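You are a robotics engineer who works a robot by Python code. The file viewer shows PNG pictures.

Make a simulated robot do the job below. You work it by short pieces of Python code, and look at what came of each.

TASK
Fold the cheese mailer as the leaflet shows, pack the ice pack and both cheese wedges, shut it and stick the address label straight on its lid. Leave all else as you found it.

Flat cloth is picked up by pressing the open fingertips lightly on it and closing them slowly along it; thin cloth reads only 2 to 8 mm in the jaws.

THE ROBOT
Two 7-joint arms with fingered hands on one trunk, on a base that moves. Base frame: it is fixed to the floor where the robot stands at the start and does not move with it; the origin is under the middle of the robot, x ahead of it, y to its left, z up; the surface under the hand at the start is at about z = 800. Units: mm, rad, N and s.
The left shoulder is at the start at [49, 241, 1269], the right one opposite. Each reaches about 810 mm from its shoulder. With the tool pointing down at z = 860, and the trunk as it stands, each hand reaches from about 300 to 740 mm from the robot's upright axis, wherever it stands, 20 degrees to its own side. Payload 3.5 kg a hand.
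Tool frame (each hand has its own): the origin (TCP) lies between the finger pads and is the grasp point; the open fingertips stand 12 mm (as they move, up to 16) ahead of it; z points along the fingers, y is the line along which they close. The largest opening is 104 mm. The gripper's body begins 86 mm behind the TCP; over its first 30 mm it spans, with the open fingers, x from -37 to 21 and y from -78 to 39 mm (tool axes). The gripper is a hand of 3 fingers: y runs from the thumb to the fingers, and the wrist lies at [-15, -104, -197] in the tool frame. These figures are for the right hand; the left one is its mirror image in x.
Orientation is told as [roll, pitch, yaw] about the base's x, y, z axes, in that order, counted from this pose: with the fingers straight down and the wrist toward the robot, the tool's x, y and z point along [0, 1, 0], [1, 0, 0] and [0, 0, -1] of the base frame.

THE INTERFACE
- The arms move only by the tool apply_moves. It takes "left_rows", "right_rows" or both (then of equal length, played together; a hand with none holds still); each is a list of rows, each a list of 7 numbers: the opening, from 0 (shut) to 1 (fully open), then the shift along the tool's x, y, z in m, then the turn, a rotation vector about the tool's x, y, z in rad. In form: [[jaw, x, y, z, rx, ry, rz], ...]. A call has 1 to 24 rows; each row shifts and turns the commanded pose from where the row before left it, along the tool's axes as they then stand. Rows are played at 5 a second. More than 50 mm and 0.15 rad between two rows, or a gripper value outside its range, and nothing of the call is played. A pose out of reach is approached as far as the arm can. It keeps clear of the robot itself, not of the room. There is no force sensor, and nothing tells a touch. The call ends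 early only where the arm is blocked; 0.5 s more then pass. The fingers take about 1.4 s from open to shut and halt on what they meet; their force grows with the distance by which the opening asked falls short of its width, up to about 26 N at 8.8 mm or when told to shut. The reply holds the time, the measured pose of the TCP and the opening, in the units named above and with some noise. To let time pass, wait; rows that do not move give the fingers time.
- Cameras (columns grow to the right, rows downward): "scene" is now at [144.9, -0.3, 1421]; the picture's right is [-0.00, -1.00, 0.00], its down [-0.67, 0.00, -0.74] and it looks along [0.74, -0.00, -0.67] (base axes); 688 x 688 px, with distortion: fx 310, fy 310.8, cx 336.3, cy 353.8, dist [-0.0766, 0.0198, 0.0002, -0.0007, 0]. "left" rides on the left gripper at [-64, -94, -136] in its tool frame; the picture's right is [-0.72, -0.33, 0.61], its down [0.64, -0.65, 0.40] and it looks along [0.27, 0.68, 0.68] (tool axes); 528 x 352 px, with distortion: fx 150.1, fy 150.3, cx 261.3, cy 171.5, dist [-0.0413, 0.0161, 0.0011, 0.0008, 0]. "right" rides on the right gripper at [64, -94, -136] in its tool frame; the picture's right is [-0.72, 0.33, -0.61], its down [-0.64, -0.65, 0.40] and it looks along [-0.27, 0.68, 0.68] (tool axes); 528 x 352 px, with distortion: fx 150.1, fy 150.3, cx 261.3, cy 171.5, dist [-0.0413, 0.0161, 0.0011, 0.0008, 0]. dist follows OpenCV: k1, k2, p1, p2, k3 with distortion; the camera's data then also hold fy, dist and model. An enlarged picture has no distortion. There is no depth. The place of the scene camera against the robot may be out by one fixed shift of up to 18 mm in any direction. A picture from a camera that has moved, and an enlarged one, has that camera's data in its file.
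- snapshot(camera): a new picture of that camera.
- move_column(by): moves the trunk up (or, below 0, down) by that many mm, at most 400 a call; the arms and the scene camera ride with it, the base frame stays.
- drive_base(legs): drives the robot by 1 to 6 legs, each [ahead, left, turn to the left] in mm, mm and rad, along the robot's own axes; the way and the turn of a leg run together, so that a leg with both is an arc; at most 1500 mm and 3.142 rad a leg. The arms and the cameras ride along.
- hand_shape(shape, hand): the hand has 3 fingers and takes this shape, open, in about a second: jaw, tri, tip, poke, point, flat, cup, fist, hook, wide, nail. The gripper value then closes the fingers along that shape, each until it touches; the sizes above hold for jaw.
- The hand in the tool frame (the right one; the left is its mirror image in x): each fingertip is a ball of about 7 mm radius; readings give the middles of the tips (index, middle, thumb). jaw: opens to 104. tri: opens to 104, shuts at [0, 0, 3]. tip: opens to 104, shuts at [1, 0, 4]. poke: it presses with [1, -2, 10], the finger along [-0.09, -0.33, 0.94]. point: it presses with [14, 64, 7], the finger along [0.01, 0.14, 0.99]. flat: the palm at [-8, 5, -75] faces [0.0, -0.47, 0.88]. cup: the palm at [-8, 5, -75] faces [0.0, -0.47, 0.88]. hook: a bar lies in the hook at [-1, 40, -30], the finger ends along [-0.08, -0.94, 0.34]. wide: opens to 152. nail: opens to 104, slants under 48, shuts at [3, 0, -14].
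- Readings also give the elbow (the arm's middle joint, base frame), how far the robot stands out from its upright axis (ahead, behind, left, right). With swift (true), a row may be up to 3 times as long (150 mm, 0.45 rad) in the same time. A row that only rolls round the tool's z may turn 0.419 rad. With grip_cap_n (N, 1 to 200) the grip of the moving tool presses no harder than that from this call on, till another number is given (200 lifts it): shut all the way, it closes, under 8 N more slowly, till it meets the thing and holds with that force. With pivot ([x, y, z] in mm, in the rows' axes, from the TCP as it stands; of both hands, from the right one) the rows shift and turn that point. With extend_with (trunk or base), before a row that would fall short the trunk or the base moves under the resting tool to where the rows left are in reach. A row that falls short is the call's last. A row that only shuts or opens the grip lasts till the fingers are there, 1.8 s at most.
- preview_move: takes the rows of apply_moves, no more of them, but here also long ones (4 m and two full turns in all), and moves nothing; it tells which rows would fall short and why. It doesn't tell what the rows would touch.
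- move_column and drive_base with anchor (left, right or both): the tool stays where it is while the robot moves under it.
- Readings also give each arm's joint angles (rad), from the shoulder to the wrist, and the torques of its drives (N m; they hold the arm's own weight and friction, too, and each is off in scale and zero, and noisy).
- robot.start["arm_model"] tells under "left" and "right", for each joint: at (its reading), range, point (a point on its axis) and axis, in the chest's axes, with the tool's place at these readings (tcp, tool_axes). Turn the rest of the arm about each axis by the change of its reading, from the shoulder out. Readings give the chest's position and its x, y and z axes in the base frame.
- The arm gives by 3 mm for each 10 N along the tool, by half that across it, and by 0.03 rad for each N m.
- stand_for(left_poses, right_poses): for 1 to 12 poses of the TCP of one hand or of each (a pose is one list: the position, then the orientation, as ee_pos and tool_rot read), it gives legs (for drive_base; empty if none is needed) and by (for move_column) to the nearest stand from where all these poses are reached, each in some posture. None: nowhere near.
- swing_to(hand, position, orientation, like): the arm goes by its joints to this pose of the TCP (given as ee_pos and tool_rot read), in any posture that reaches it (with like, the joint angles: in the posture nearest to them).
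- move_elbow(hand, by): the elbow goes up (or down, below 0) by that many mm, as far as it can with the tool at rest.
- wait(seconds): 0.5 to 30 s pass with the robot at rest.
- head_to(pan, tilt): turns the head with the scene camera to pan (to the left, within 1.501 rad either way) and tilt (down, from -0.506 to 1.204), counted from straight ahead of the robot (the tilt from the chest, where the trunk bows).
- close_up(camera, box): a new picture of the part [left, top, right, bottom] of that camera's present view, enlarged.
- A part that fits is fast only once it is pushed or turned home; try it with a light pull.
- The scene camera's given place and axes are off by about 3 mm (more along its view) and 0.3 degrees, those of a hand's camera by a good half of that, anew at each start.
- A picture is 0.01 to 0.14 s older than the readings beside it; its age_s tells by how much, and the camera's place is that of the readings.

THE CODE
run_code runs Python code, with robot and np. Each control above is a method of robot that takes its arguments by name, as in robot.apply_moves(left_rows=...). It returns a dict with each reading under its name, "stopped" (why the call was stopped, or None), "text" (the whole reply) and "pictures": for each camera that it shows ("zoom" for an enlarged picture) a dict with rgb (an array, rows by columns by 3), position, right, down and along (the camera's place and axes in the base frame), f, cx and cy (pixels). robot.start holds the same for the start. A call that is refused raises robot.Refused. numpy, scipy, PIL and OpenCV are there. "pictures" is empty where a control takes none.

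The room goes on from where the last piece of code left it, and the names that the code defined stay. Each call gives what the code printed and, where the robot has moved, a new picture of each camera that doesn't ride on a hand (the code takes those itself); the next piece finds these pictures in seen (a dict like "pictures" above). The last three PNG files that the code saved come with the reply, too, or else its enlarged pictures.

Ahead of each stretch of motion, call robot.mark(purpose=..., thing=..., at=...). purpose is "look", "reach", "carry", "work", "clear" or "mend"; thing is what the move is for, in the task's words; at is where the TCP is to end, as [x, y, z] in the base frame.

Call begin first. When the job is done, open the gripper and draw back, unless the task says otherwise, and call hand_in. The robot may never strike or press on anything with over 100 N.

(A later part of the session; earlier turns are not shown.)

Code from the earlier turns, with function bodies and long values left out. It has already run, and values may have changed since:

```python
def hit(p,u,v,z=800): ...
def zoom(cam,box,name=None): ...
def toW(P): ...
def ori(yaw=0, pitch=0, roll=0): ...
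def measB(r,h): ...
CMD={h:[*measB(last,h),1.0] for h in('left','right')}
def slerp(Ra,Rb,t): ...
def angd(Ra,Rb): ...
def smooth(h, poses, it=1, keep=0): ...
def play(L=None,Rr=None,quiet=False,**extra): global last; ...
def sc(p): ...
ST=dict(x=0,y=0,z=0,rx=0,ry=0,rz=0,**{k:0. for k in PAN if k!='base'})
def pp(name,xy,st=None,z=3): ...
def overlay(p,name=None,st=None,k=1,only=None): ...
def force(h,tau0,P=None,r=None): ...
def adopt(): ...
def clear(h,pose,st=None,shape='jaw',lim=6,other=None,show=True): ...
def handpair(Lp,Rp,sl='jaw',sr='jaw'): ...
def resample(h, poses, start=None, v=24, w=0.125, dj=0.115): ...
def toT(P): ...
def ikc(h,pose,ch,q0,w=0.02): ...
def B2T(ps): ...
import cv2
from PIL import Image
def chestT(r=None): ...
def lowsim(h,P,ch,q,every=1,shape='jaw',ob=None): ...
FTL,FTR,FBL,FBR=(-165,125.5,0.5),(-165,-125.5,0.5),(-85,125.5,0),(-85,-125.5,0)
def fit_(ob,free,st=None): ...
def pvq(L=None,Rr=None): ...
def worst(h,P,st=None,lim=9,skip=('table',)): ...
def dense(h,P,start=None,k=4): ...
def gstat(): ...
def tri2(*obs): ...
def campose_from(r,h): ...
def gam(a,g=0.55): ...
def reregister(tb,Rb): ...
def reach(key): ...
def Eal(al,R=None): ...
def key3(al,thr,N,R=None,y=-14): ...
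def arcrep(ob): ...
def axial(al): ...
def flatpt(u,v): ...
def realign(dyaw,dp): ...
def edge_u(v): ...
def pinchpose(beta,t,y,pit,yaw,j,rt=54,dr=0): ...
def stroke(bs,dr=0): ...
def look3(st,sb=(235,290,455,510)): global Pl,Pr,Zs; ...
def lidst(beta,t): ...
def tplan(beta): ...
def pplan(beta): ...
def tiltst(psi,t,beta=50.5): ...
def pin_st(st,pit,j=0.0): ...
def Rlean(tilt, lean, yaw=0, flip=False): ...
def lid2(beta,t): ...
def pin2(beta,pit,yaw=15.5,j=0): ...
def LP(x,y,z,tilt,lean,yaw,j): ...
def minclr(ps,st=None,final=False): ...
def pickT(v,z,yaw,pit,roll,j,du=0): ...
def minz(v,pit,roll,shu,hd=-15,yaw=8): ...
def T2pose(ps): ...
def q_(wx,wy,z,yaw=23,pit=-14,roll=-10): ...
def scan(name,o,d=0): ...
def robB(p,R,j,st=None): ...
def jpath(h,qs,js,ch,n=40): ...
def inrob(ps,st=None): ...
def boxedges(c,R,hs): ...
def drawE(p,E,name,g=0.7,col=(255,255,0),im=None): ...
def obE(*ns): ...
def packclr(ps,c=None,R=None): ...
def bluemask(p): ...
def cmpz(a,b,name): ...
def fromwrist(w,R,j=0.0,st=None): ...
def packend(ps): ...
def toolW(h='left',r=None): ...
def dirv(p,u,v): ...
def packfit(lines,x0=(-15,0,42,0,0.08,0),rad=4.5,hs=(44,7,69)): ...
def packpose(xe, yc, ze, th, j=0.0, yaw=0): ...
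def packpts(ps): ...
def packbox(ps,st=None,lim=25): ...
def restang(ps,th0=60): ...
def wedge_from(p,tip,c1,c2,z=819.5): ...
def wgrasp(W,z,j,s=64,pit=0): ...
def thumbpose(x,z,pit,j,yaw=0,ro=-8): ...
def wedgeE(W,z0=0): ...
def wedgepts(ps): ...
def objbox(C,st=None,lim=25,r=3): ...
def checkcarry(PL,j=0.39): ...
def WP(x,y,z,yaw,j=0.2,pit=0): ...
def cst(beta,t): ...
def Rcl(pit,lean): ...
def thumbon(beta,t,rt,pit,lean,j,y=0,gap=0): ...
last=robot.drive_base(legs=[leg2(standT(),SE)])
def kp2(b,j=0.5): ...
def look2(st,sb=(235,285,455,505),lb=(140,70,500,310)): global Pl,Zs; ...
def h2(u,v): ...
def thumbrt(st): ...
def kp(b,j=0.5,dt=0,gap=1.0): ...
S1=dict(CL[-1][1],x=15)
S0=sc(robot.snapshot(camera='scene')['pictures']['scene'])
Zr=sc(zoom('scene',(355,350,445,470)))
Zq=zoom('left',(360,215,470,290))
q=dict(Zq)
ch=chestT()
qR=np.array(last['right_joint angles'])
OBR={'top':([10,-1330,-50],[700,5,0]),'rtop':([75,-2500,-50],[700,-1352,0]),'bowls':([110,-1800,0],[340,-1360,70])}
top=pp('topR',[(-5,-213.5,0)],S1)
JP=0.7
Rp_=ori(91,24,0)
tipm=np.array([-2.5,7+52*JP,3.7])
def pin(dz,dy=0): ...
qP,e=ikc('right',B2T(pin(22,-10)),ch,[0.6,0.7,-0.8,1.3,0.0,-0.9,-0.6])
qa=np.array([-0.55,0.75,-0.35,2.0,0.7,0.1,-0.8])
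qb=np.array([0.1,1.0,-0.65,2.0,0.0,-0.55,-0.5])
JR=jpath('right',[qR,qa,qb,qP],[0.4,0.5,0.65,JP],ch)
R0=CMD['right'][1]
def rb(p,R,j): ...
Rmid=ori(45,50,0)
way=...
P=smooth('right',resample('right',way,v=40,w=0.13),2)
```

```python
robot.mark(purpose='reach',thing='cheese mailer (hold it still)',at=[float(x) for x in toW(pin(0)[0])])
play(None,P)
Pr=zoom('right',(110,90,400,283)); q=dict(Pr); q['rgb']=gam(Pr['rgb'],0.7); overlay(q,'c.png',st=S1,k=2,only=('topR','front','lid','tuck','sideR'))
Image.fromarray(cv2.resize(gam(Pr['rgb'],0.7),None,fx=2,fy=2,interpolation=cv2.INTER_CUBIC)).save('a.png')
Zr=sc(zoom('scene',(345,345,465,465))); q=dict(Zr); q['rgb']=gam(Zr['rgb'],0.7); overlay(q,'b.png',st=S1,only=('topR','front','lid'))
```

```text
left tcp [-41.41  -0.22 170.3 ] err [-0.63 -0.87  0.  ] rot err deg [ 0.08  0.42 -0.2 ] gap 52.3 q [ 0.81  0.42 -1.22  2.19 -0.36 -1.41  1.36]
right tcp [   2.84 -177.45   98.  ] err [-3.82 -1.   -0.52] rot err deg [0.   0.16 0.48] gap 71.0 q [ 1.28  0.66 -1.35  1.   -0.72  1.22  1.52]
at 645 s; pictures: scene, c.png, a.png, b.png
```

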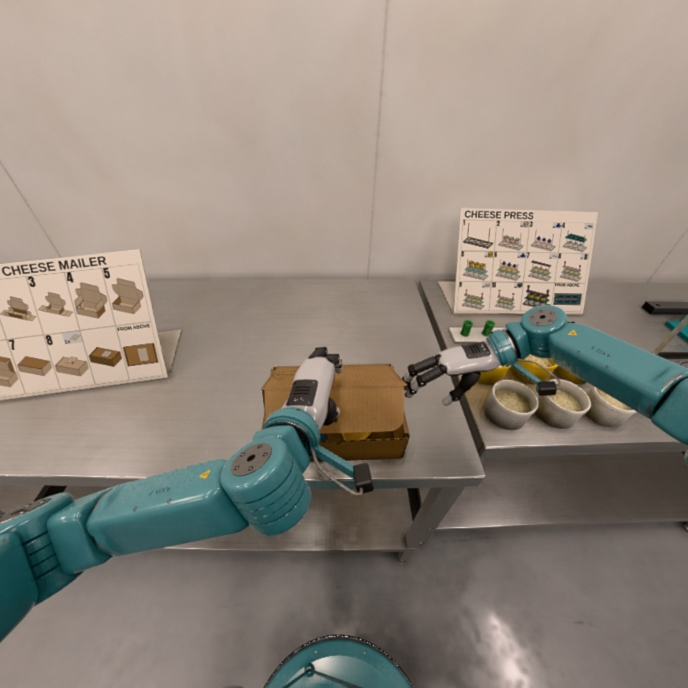

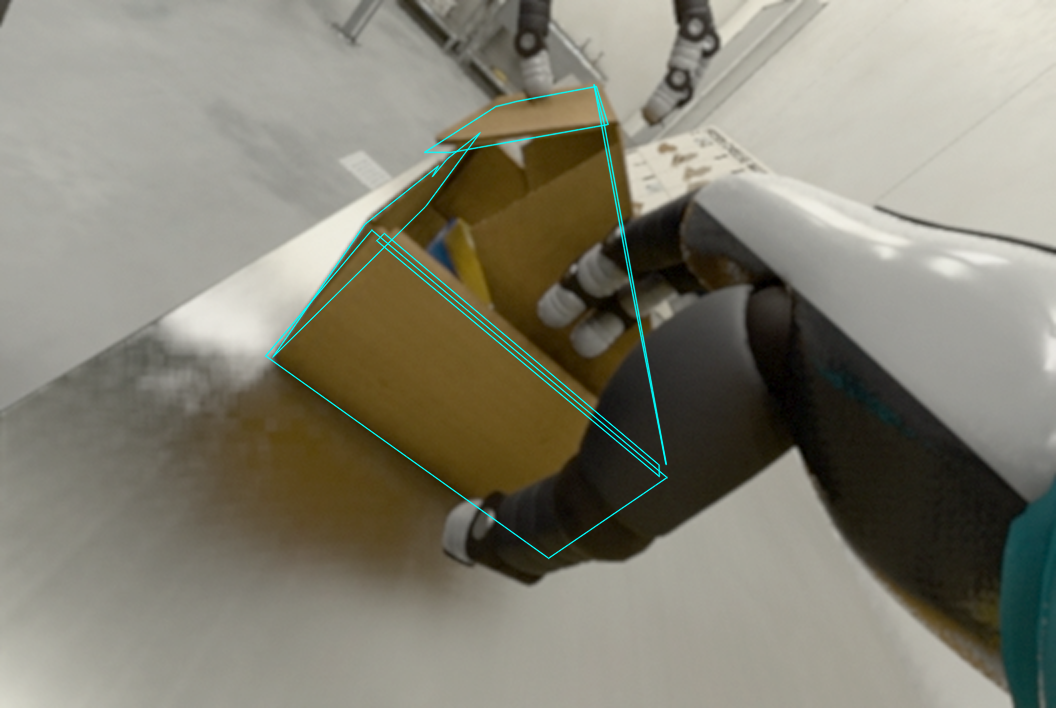

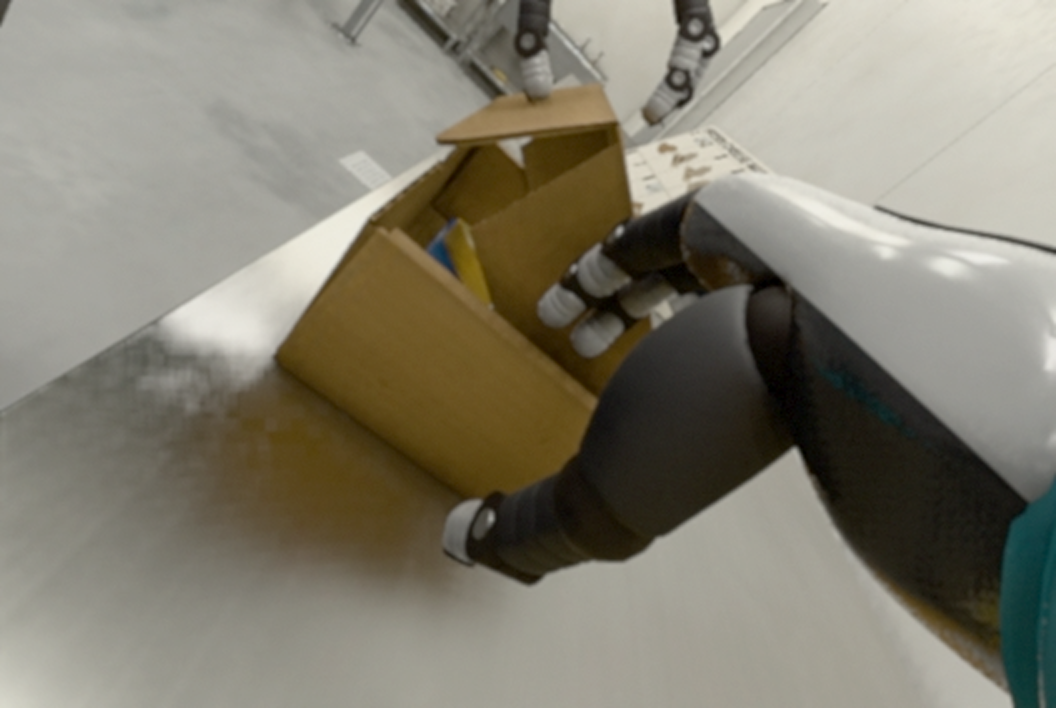

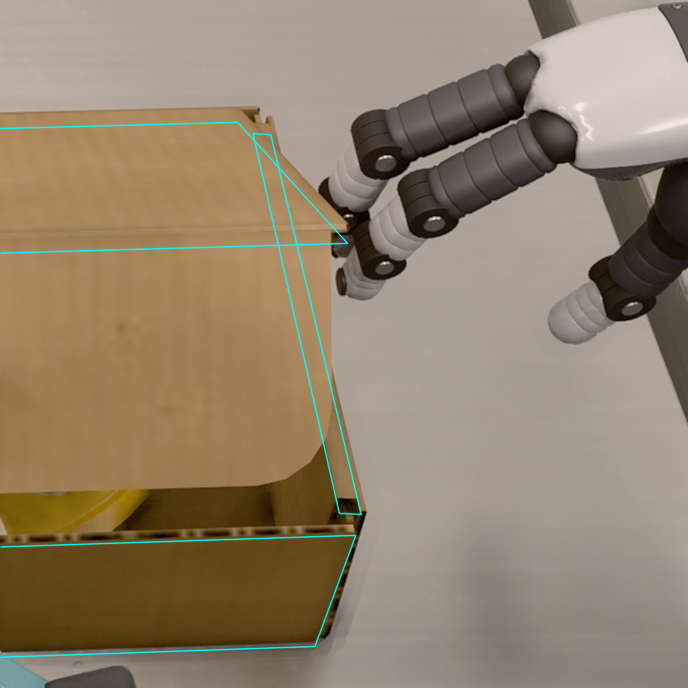

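```python
tauR=np.array(last['right_joint torques']); 
play(None,[pin(11,-3),pin(3,0),pin(-2,0),pin(-5,0)],quiet=True); gstat(); print(force('right',tauR)[0].round(1))
pm,Rm=measB(last,'right'); print(np.round(np.array(last['right_fingertips'])@Rm.T+pm,1).tolist())
Pr=zoom('right',(130,100,330,233)); Image.fromarray(cv2.resize(gam(Pr['rgb'],0.7),None,fx=2,fy=2,interpolation=cv2.INTER_CUBIC)).save('c.png')
Zs=sc(zoom('scene',(245,330,435,520))); Image.fromarray(gam(Zs['rgb'],0.75)).save('b.png')
Pl=zoom('left',(170,120,470,320)); Image.fromarray(cv2.resize(gam(Pl['rgb'],0.7),None,fx=2,fy=2,interpolation=cv2.INTER_CUBIC)).save('a.png')
```

```text
left [[-6.9, 33.2, 3.7], [11.6, 33.2, 3.8], [-0.2, -33.2, 2.6]] 51.7 err [-1.2 -1.1 -0.1] [ 0.1  0.4 -0.2] [ 0.81  0.42 -1.22  2.18 -0.36 -1.41  1.36]
right [[5.7, 42.6, 3.8], [-11.1, 45.6, 3.0], [0.2, -44.0, 2.7]] 71.8 err [-0.9 -0.3  4.1] [ 1.  -0.4  0.1] [ 1.24  0.61 -1.34  0.95 -0.72  1.2   1.47]
[ -0.7   3.5 -11.1]
[[-0.8, -126.7, 90.1], [15.9, -124.0, 92.2], [6.4, -205.5, 54.6]]
at 646 s; pictures: scene, c.png, b.png, a.png
```

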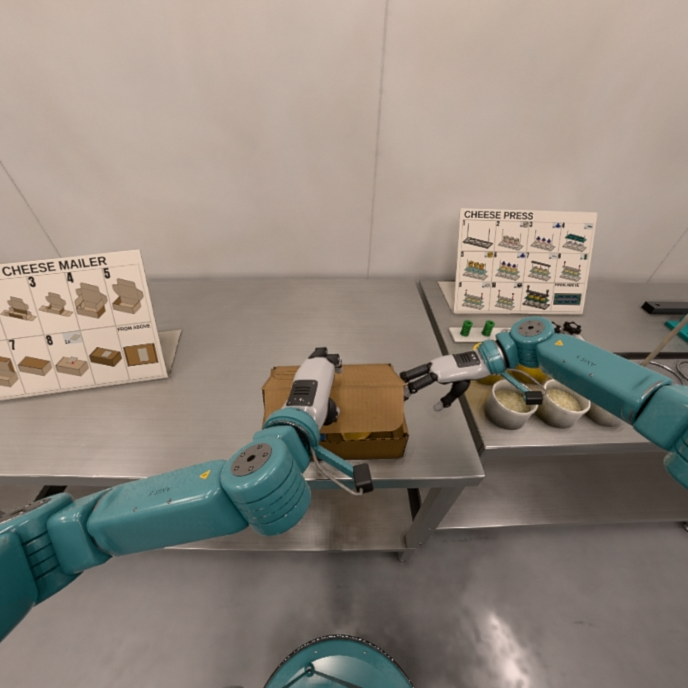

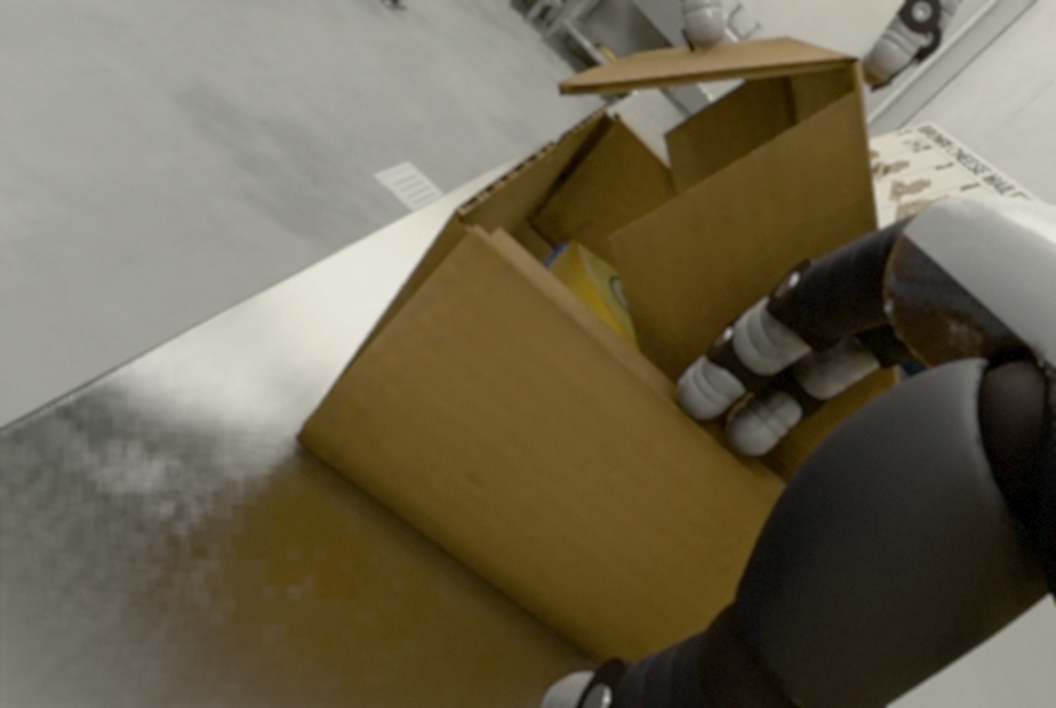

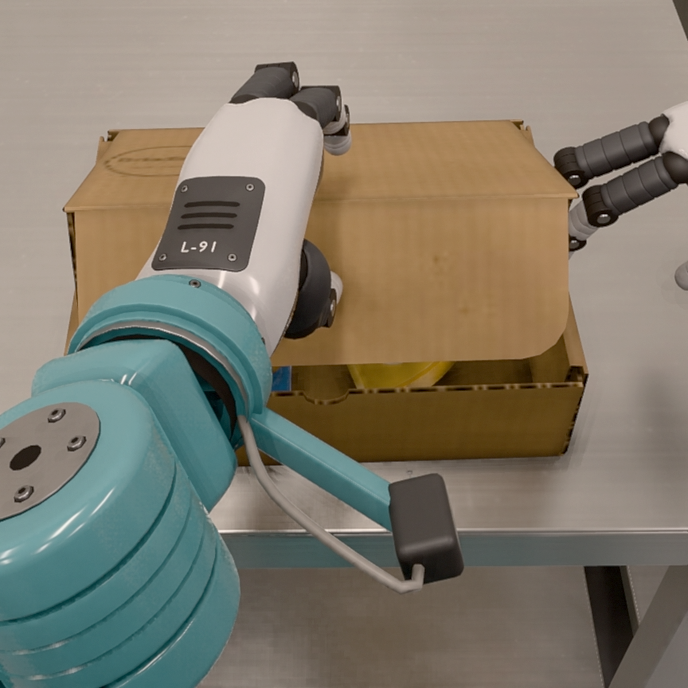

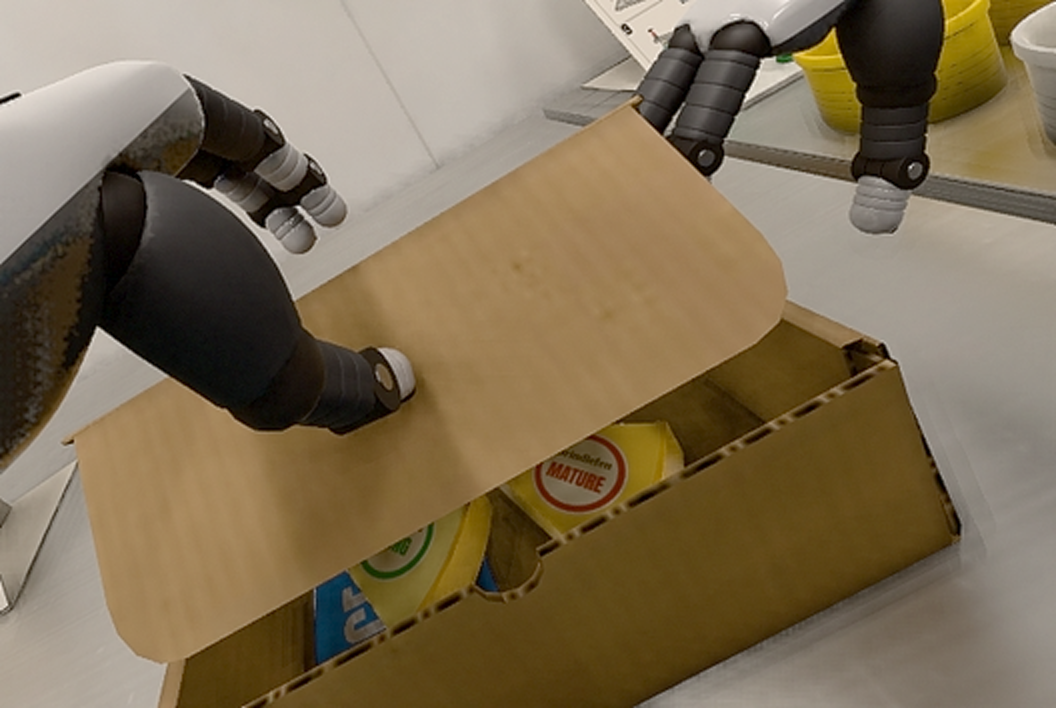

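```python
ob=[((Zs,577,196),'lid',(331,-117,1.5)),((Zs,65,208),'lid',(331,117,1.5)),((Zs,528,358),'tuck',(407,-95,1.5)),((Zs,582,384),'front',FTR),((Zs,562,455),'front',FBR),((Zs,108,131),'back',(167,126,0)),((Zs,523,120),'back',(167,-126,0)),((Zs,326,402),'front',(-154,0,1.5)),
    ((Pl,*h2(640,99)),'lid',(331,-117,1.5)),((Pl,*h2(66,442)),'lid',(331,117,1.5)),((Pl,*h2(779,326)),'tuck',(407,-96,1.5)),((Pl,*h2(168,662)),'tuck',(407,96,1.5)),((Pl,*h2(896,363)),'front',FTR),((Pl,*h2(950,538)),'front',FBR),((Pl,*h2(513,598)),'front',(-154,0,1.5)),
    ((Pr,*h2(858,61)),'lid',(331,-117,1.5)),((Pr,*h2(562,89)),'tuck',(407,-96,1.5)),((Pr,*h2(457,212)),'front',FTR),((Pr,*h2(299,438)),'sideR',(-86,-129,0)),((Pr,*h2(603,107)),'front',FTL),((Pr,*h2(608,237)),'wingR',(300,-190,1.5))]
S1['x']=16; fit_(ob,['lid','tuck','x','y','rz','z','back','front','wingR'],S1); print('beta',180-S1['back']-S1['lid']); thumbrt(S1)
print('tip',np.round(pp('tuck',[(407,0,0)],S1),1),'front top',np.round(pp('front',[(-165,30,3)],S1),1))
```

```text
{'lid': 60.0, 'tuck': 82.8, 'x': 15.0, 'y': 2.5, 'rz': 1.1, 'z': 2.1, 'back': 87.2, 'front': 84.9, 'wingR': 103.7} res [1.16 1.41 1.15 1.2  2.79 2.54 1.8  1.08 1.93 2.18 1.36 1.39 0.79 0.45 3.9  0.72 2.86 0.73 1.3  1.12 0.49]
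beta 32.815898515989616
thumb on tuck [41.3 -2.1 -8. ] fingers on lid [[154.9, -10.1, -20.7], [150.0, 7.7, -19.1]]
tip [-83.9   0.6 117.2] front top [-76.2  30.8  83.4]
at 646 s; pictures: none, as the robot has not moved
```

```python
ST.update({k:float(v) for k,v in S1.items()}); zz=ST['z']; adopt(); ST['z']=zz
def tp(b,t,rt,pit,j=0.5,gap=0.7): return thumbon(b,t,rt,pit,15,j,y=-2.1,gap=gap)
a=tp(32.8,82.8,41.3,36)[0]; off=CMD['left'][0]-a[0]; dR=CMD['left'][1]@a[1].T; print(np.round(off,1),np.degrees(angd(CMD['left'][1],a[1])))
CL=[tp(32.6,88,40.7,37),tp(32,94,40,38),tp(31,99.5,39.4,39),tp(30,103,39,40)]
PL=[[x[0][0]+off,dR@x[0][1],0.5] for x in CL]
print([np.round(x[0]).tolist() for x in PL],worst('left',PL,[x[1] for x in CL],lim=20),np.round(pp('tuck',[(407,0,0)],CL[-1][1]),1))
robot.mark(purpose='work',thing='mailer lid (fold its tuck in and shut it)',at=[float(x) for x in toW(PL[-1][0])])
play(PL,None,quiet=True); gstat()
def look4(st):
    global Zs,Pl,Pr
    Pr=zoom('right',(130,100,330,233)); q=dict(Pr); q['rgb']=gam(Pr['rgb'],0.7); overlay(q,'c.png',st=st,k=2,only=('tuck','front','lid'))
    Zs=sc(zoom('scene',(245,330,435,520))); q=dict(Zs); q['rgb']=gam(Zs['rgb'],0.75); overlay(q,'b.png',st=st,only=('tuck','front','lid'))
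    Pl=zoom('left',(170,120,470,320)); q=dict(Pl); q['rgb']=gam(Pl['rgb'],0.7); overlay(q,'a.png',st=st,k=2,only=('tuck','front'))
look4(CL[-1][1])
```

```text
[1.4 0.6 0. ] 1.1031804943587167
[[-54.0, -1.0, 168.0], [-51.0, -1.0, 164.0], [-49.0, -1.0, 160.0], [-48.0, -1.0, 156.0]] {'index-lid': 17.1, 'middle-lid': 16.2, 'mtip-lid': 12.8, 'itip-lid': 14.3, 'mtip-tuck': 19.8, 'itip-tuck': 18.6, 'ttip-tuck': -0.6, 'index-tuck': 19.6, 'thumb-tuck': 3.8} [-76.7   0.   95.2]
left [[-6.9, 33.2, 3.7], [11.6, 33.2, 3.8], [0.2, -36.2, 3.5]] 54.0 err [-1.5 -0.7  0.3] [ 0.2  0.3 -0.1] [ 0.77  0.44 -1.25  2.13 -0.49 -1.32  1.42]
right [[5.7, 42.6, 3.8], [-11.5, 44.5, 4.2], [0.2, -44.0, 2.7]] 71.8 err [-1.1  0.1  5. ] [ 1.2 -0.5  0.1] [ 1.24  0.61 -1.34  0.95 -0.71  1.2   1.47]
at 647 s; pictures: scene, c.png, b.png, a.png
```

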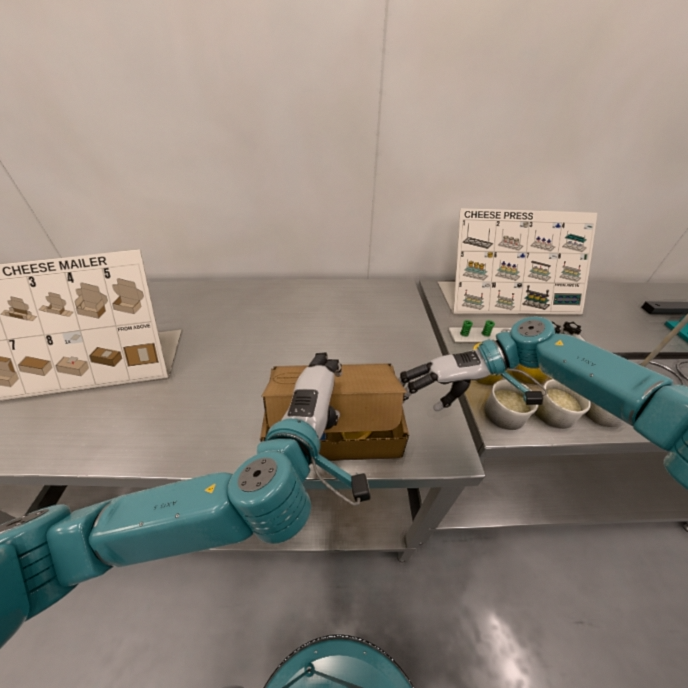

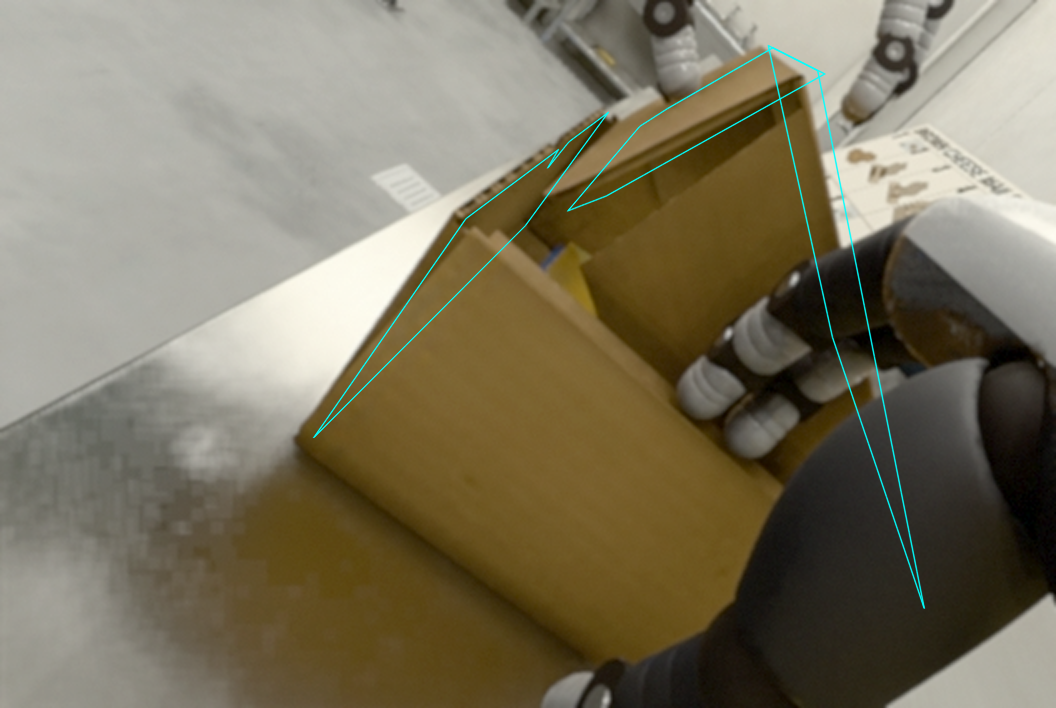

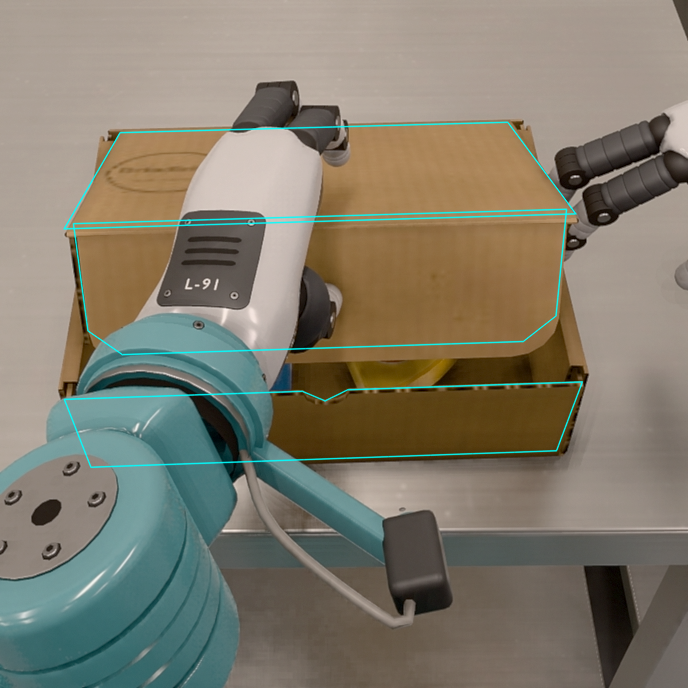

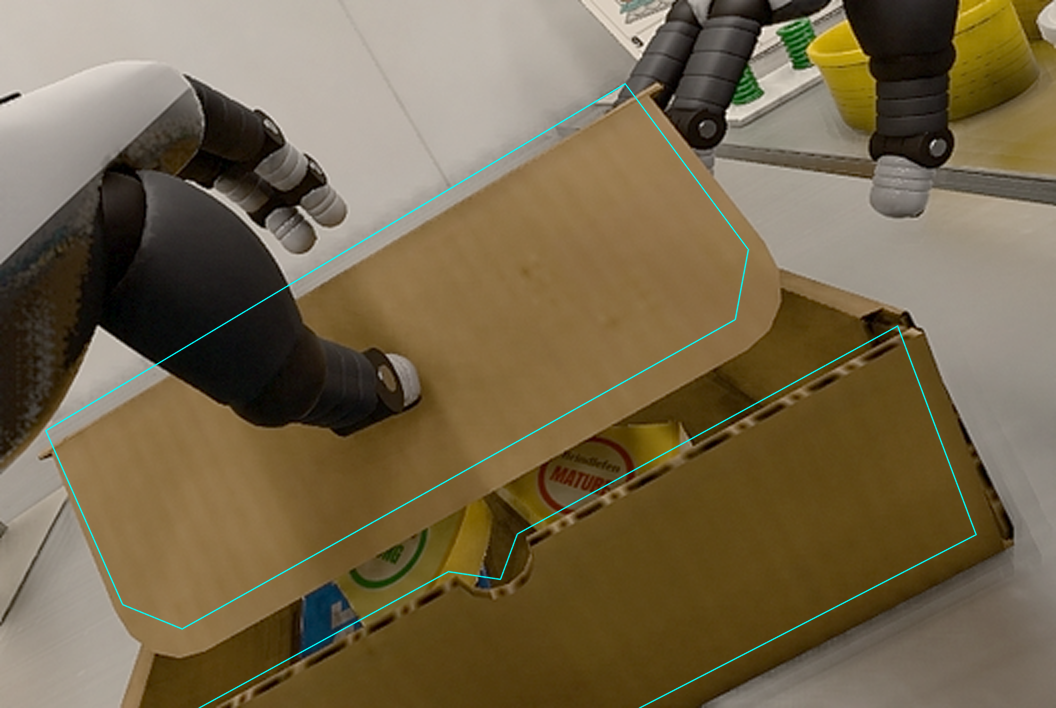

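```python
ob=[((Zs,577,219),'lid',(331,-117,1.5)),((Zs,65,233),'lid',(331,117,1.5)),((Zs,520,356),'tuck',(407,-95,1.5)),((Zs,583,386),'front',FTR),((Zs,562,455),'front',FBR),((Zs,108,131),'back',(167,126,0)),((Zs,523,120),'back',(167,-126,0)),((Zs,326,403),'front',(-154,0,1.5)),
    ((Pl,*h2(660,86)),'lid',(331,-117,1.5)),((Pl,*h2(41,457)),'lid',(331,117,1.5)),((Pl,*h2(766,334)),'tuck',(407,-96,1.5)),((Pl,*h2(188,655)),'tuck',(407,96,1.5)),((Pl,*h2(922,333)),'front',FTR),((Pl,*h2(1003,545)),'front',FBR),((Pl,*h2(503,594)),'front',(-154,0,1.5)),
    ((Pr,*h2(803,78)),'lid',(331,-117,1.5)),((Pr,*h2(546,194)),'tuck',(407,-96,1.5)),((Pr,*h2(455,213)),'front',FTR),((Pr,*h2(296,438)),'sideR',(-86,-129,0)),((Pr,*h2(603,109)),'front',FTL),((Pr,*h2(581,266)),'wingR',(300,-190,1.5))]
S1=dict(CL[-1][1]); fit_(ob,['lid','tuck','x','y','rz','z','back','front'],S1); print('beta',180-S1['back']-S1['lid']); thumbrt(S1)
print('tip',np.round(pp('tuck',[(407,0,0)],S1),1),'front top',np.round(pp('front',[(-165,30,3)],S1),1))
Zq=zoom('right',(200,105,290,165)); Image.fromarray(cv2.resize(gam(Zq['rgb'],0.7),None,fx=2,fy=2,interpolation=cv2.INTER_CUBIC)).save('a.png')
```

```text
{'lid': 64.7, 'tuck': 98.2, 'x': -0.7, 'y': -1.1, 'rz': 0.0, 'z': 1.6, 'back': 86.8, 'front': 85.1} res [0.55 1.39 1.01 1.26 1.88 1.26 1.19 0.96 2.19 2.26 2.37 0.1  1.29 1.27 2.49 0.5  1.57 0.57 1.58 0.31 0.94]
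beta 28.47454573931232
thumb on tuck [37.3 -0.4 -6.1] fingers on lid [[142.1, -8.6, -25.4], [137.2, 9.2, -23.8]]
tip [-83.1  -1.2  92.4] front top [-91.1  28.8  82.9]
at 647 s; pictures: a.png
```

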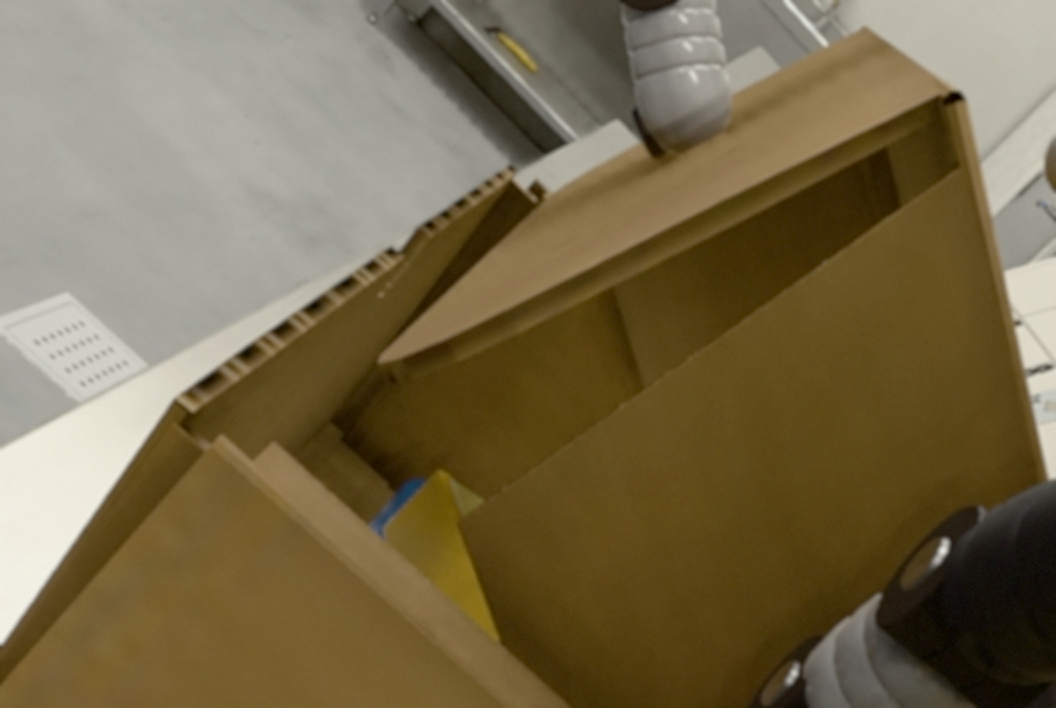

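```python
ST.update(x=-0.4,y=-0.6,z=1.8,back=87.0,front=85.0)
def tp(b,t,rt,pit,j=0.5): return thumbon(b,t,rt,pit,15,j,y=-1,gap=0)
a=tp(28.5,98.2,37.3,40)[0]; off=CMD['left'][0]-a[0]; dR=CMD['left'][1]@a[1].T; print(np.round(off,1))
CL=[tp(26.5,99.5,37,39.5),tp(24,100,36.8,38.5,0.49),tp(21.5,99.5,36.5,36.5,0.47),tp(19.5,98.5,36,34,0.45)]
PL=[[x[0][0]+off,dR@x[0][1],x[0][2]] for x in CL]
print([np.round(x[0]).tolist() for x in PL],clear('left',PL[-1],CL[-1][1],lim=16,show=False),[np.round(pp('tuck',[(407,0,0)],x[1]))[[0,2]].tolist() for x in CL])
play(PL,None,quiet=True); gstat(); look4(CL[-1][1]); thumbrt(CL[-1][1])
```

```text
[4.3 0.1 1.5]
[[-49.0, -1.0, 150.0], [-50.0, -1.0, 142.0], [-52.0, -1.0, 134.0], [-53.0, -1.0, 127.0]] {'index-lid': 11.1, 'middle-lid': 9.0, 'mtip-lid': 4.2, 'itip-lid': 7.0, 'thumb-tuck': -0.2, 'ttip-tuck': -4.0} [[-82.0, 86.0], [-81.0, 79.0], [-81.0, 71.0], [-82.0, 66.0]]
left [[-6.7, 30.3, 4.3], [11.5, 30.4, 3.8], [-1.2, -32.2, 3.3]] 48.3 err [-1.5 -0.5  3.1] [-0.2 -0.1  0.1] [ 0.76  0.43 -1.25  2.1  -0.41 -1.32  1.44]
right [[5.7, 42.6, 3.8], [-11.5, 44.5, 4.2], [0.2, -44.0, 2.7]] 72.0 err [-0.8 -0.1  4.2] [ 1.4 -0.6 -0. ] [ 1.24  0.61 -1.34  0.94 -0.71  1.2   1.46]
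thumb on tuck [32.4 -2.3 -6.1] fingers on lid [[130.1, -8.7, -15.9], [126.4, 9.0, -13.5]]
at 649 s; pictures: scene, c.png, b.png, a.png
```

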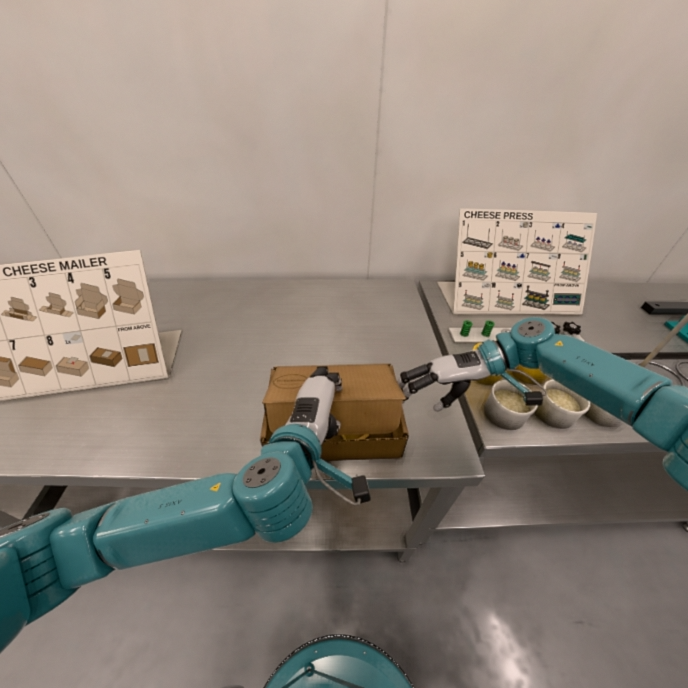

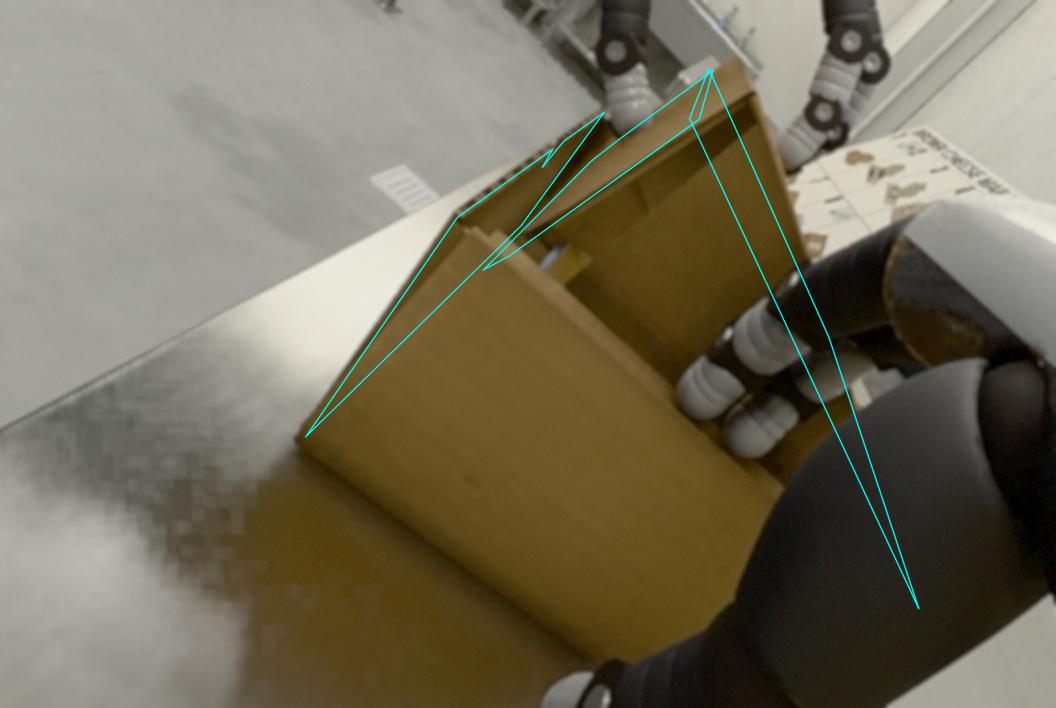

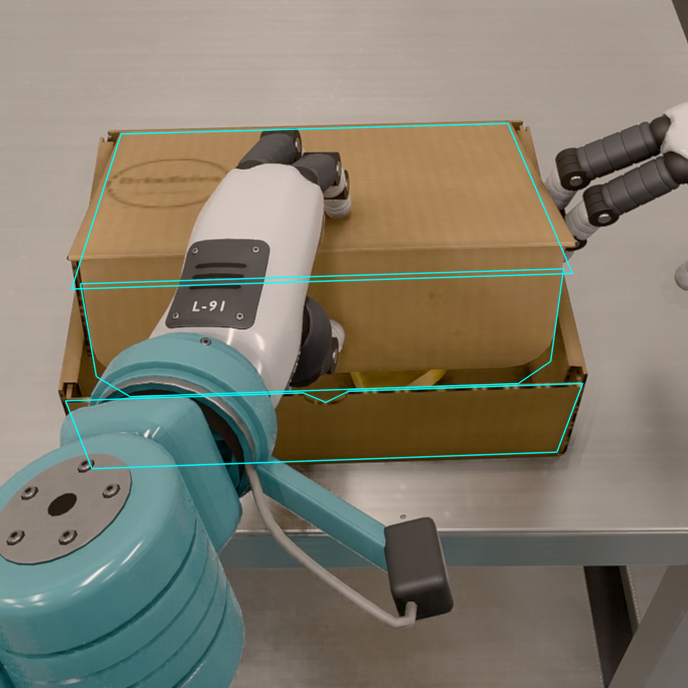

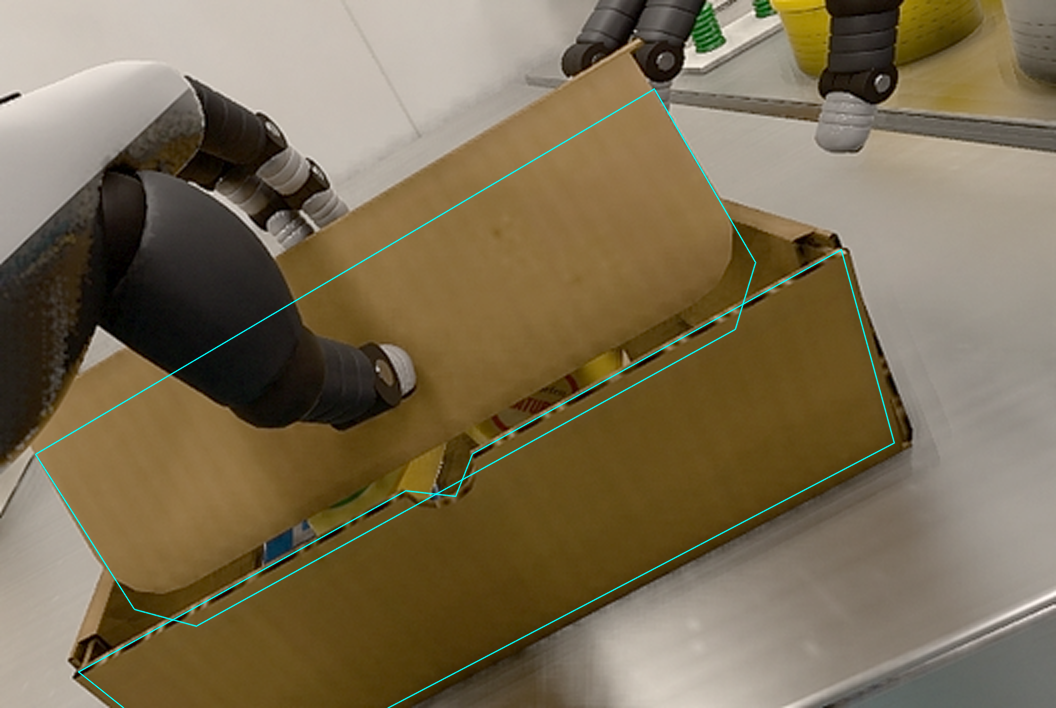

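```python
ob=[((Zs,577,245),'lid',(331,-117,1.5)),((Zs,68,259),'lid',(331,117,1.5)),((Zs,512,365),'tuck',(407,-95,1.5)),((Zs,583,387),'front',FTR),((Zs,562,456),'front',FBR),((Zs,108,131),'back',(167,126,0)),((Zs,523,121),'back',(167,-126,0)),((Zs,326,403),'front',(-154,0,1.5)),((Zs,63,402),'front',FTL),
    ((Pl,*h2(640,42)),'lid',(331,-117,1.5)),((Pl,*h2(712,290)),'tuck',(407,-96,1.5)),((Pl,*h2(172,592)),'tuck',(407,96,1.5)),((Pl,*h2(847,251)),'front',FTR),((Pl,*h2(904,447)),'front',FBR),((Pl,*h2(446,502)),'front',(-154,0,1.5)),((Pl,*h2(76,676)),'front',FTL),
    ((Pr,*h2(754,93)),'lid',(331,-117,1.5)),((Pr,*h2(454,214)),'front',FTR),((Pr,*h2(295,439)),'sideR',(-86,-129,0)),((Pr,*h2(565,285)),'wingR',(300,-190,1.5))]
S1=dict(CL[-1][1],lid=69,tuck=103); fit_(ob,['lid','tuck','x','y','rz','z','back','front'],S1); print('beta',180-S1['back']-S1['lid']); thumbrt(S1)
print('tip',np.round(pp('tuck',[(407,0,0)],S1),1),'front top',np.round(pp('front',[(-165,30,3)],S1),1))
pm,Rm=measB(last,'right'); print(clear('right',[pm,Rm,0.7],S1,lim=10,show=False)); print('R force',force('right',tauR)[0].round(1), 'L torques',last['left_joint torques'])
Zq=sc(zoom('scene',(250,355,310,450))); Image.fromarray(gam(Zq['rgb'],0.7)).save('a.png')
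Zq2=sc(zoom('scene',(375,355,435,445))); Image.fromarray(gam(Zq2['rgb'],0.7)).save('b.png')
Zq3=zoom('right',(200,105,290,165)); Image.fromarray(cv2.resize(gam(Zq3['rgb'],0.6),None,fx=2,fy=2,interpolation=cv2.INTER_CUBIC)).save('c.png')
```

```text
{'lid': 67.9, 'tuck': 100.9, 'x': 0.3, 'y': -0.6, 'rz': -0.1, 'z': 2.1, 'back': 87.4, 'front': 85.3} res [1.74 0.92 1.57 0.63 2.51 1.62 1.69 0.4  0.83 0.84 1.07 0.87 0.08 0.54 3.06 0.08 1.16 0.69 1.11 3.49]
beta 24.65189134588448
thumb on tuck [47.7 -2.4 -6.7] fingers on lid [[131.1, -8.7, -3.8], [127.1, 9.0, -1.8]]
tip [-79.6  -0.5  80.5] front top [-89.8  29.5  83.5]
{'itip-feR': 7.3, 'index-sideR': 4.7, 'middle-sideR': 5.1, 'mtip-sideR': -0.7, 'itip-sideR': -0.5, 'index-topR': 3.1, 'middle-topR': 3.5, 'mtip-topR': -2.5, 'itip-topR': -2.2, 'index-inR': 5.2, 'middle-inR': 5.4, 'mtip-inR': -0.6, 'itip-inR': -0.2, 'middle-wingR': 9.5, 'mtip-wingR': 9.2}
R force [ -0.6   3.7 -11.1] L torques [6.97, 0.06, 3.2, 1.36, -0.43, -0.18, -0.05]
at 649 s; pictures: a.png, b.png, c.png
```

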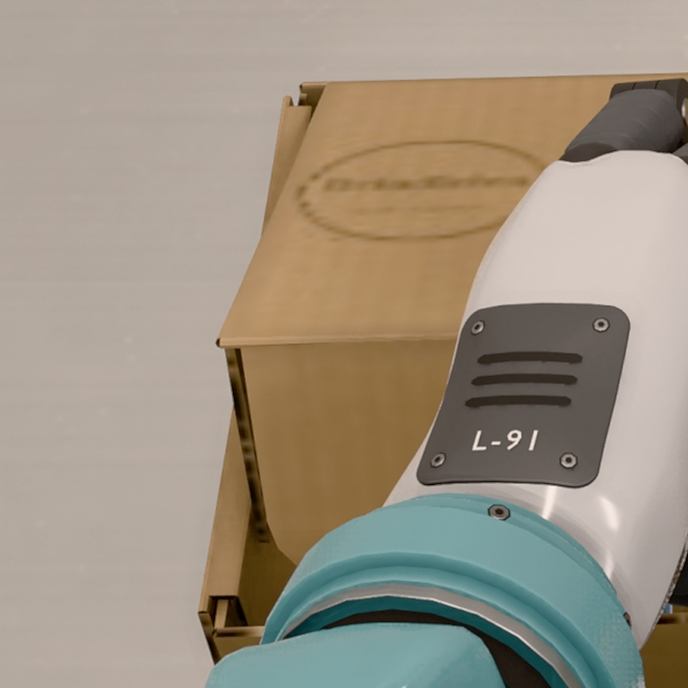

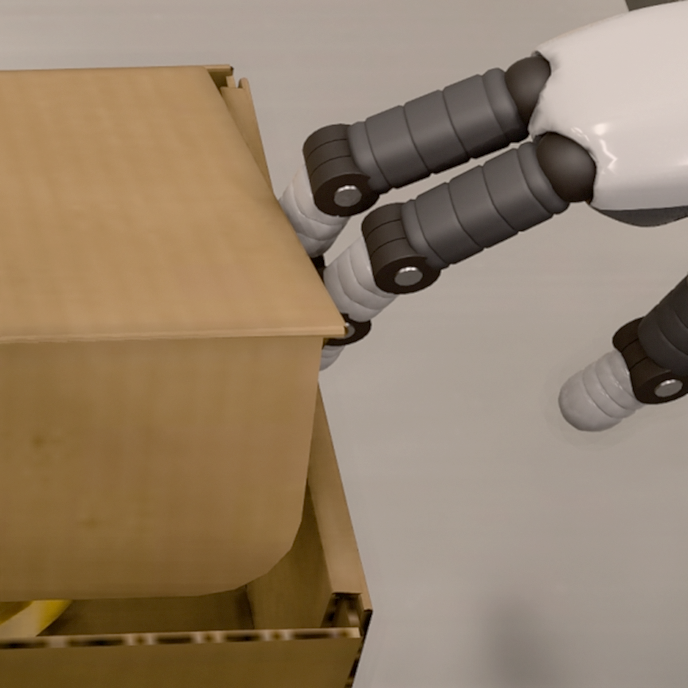

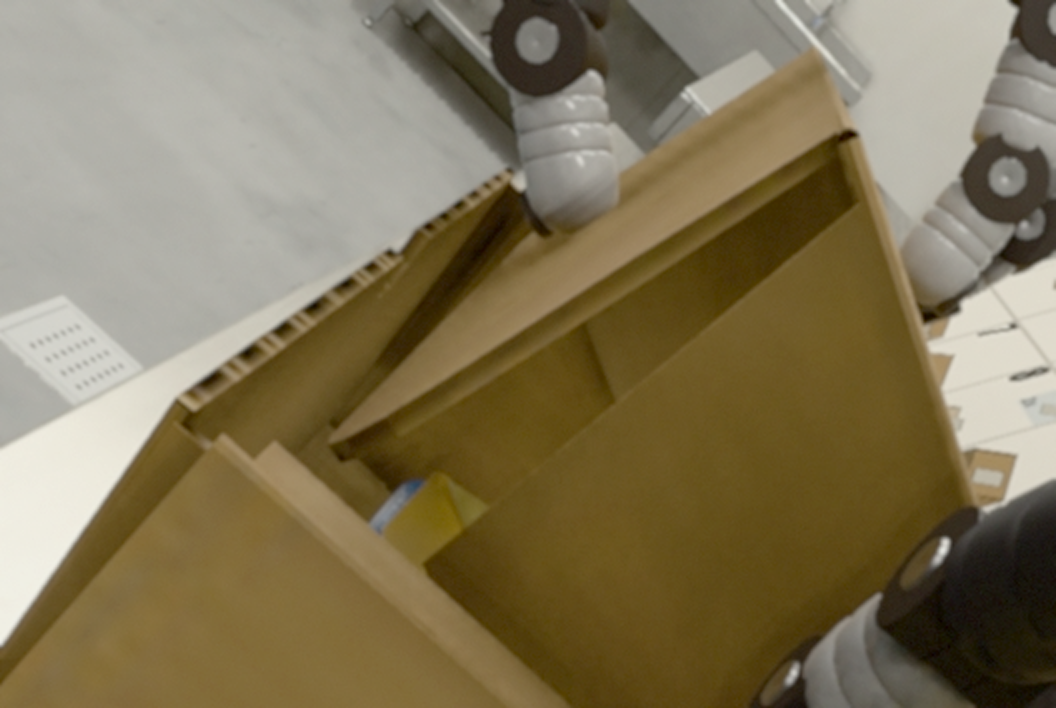

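```python
tauL=np.array(last['left_joint torques']); c0=CMD['left']
PL=[[c0[0]+np.array(d),c0[1],0.45] for d in ([-1.5,0,-3.5],[-3.2,0,-7.5],[-4.6,0,-11.5])]
play(PL,None,quiet=True); gstat(); print('dF',force('left',tauL)[0].round(1)); st=dict(S1,lid=S1['lid']+5.3,tuck=99); look4(st); thumbrt(st)
```

```text
left [[-6.7, 30.3, 4.3], [11.0, 33.2, 3.7], [0.2, -30.8, 2.9]] 47.6 err [-0.7 -2.8  7.9] [-0.3 -0.9  0.2] [ 0.73  0.43 -1.26  2.08 -0.46 -1.3   1.46]
right [[5.7, 42.6, 3.8], [-11.5, 44.5, 4.2], [0.2, -44.0, 2.7]] 71.8 err [-1.  -1.   5.3] [ 1.5 -0.6 -0. ] [ 1.23  0.61 -1.34  0.94 -0.71  1.2   1.45]
dF [-1.5 -1.2 -6.1]
thumb on tuck [38.8 -3.3 -7.6] fingers on lid [[131.7, -10.9, -8.6], [126.5, 6.3, -8.6]]
at 650 s; pictures: scene, c.png, b.png, a.png
```

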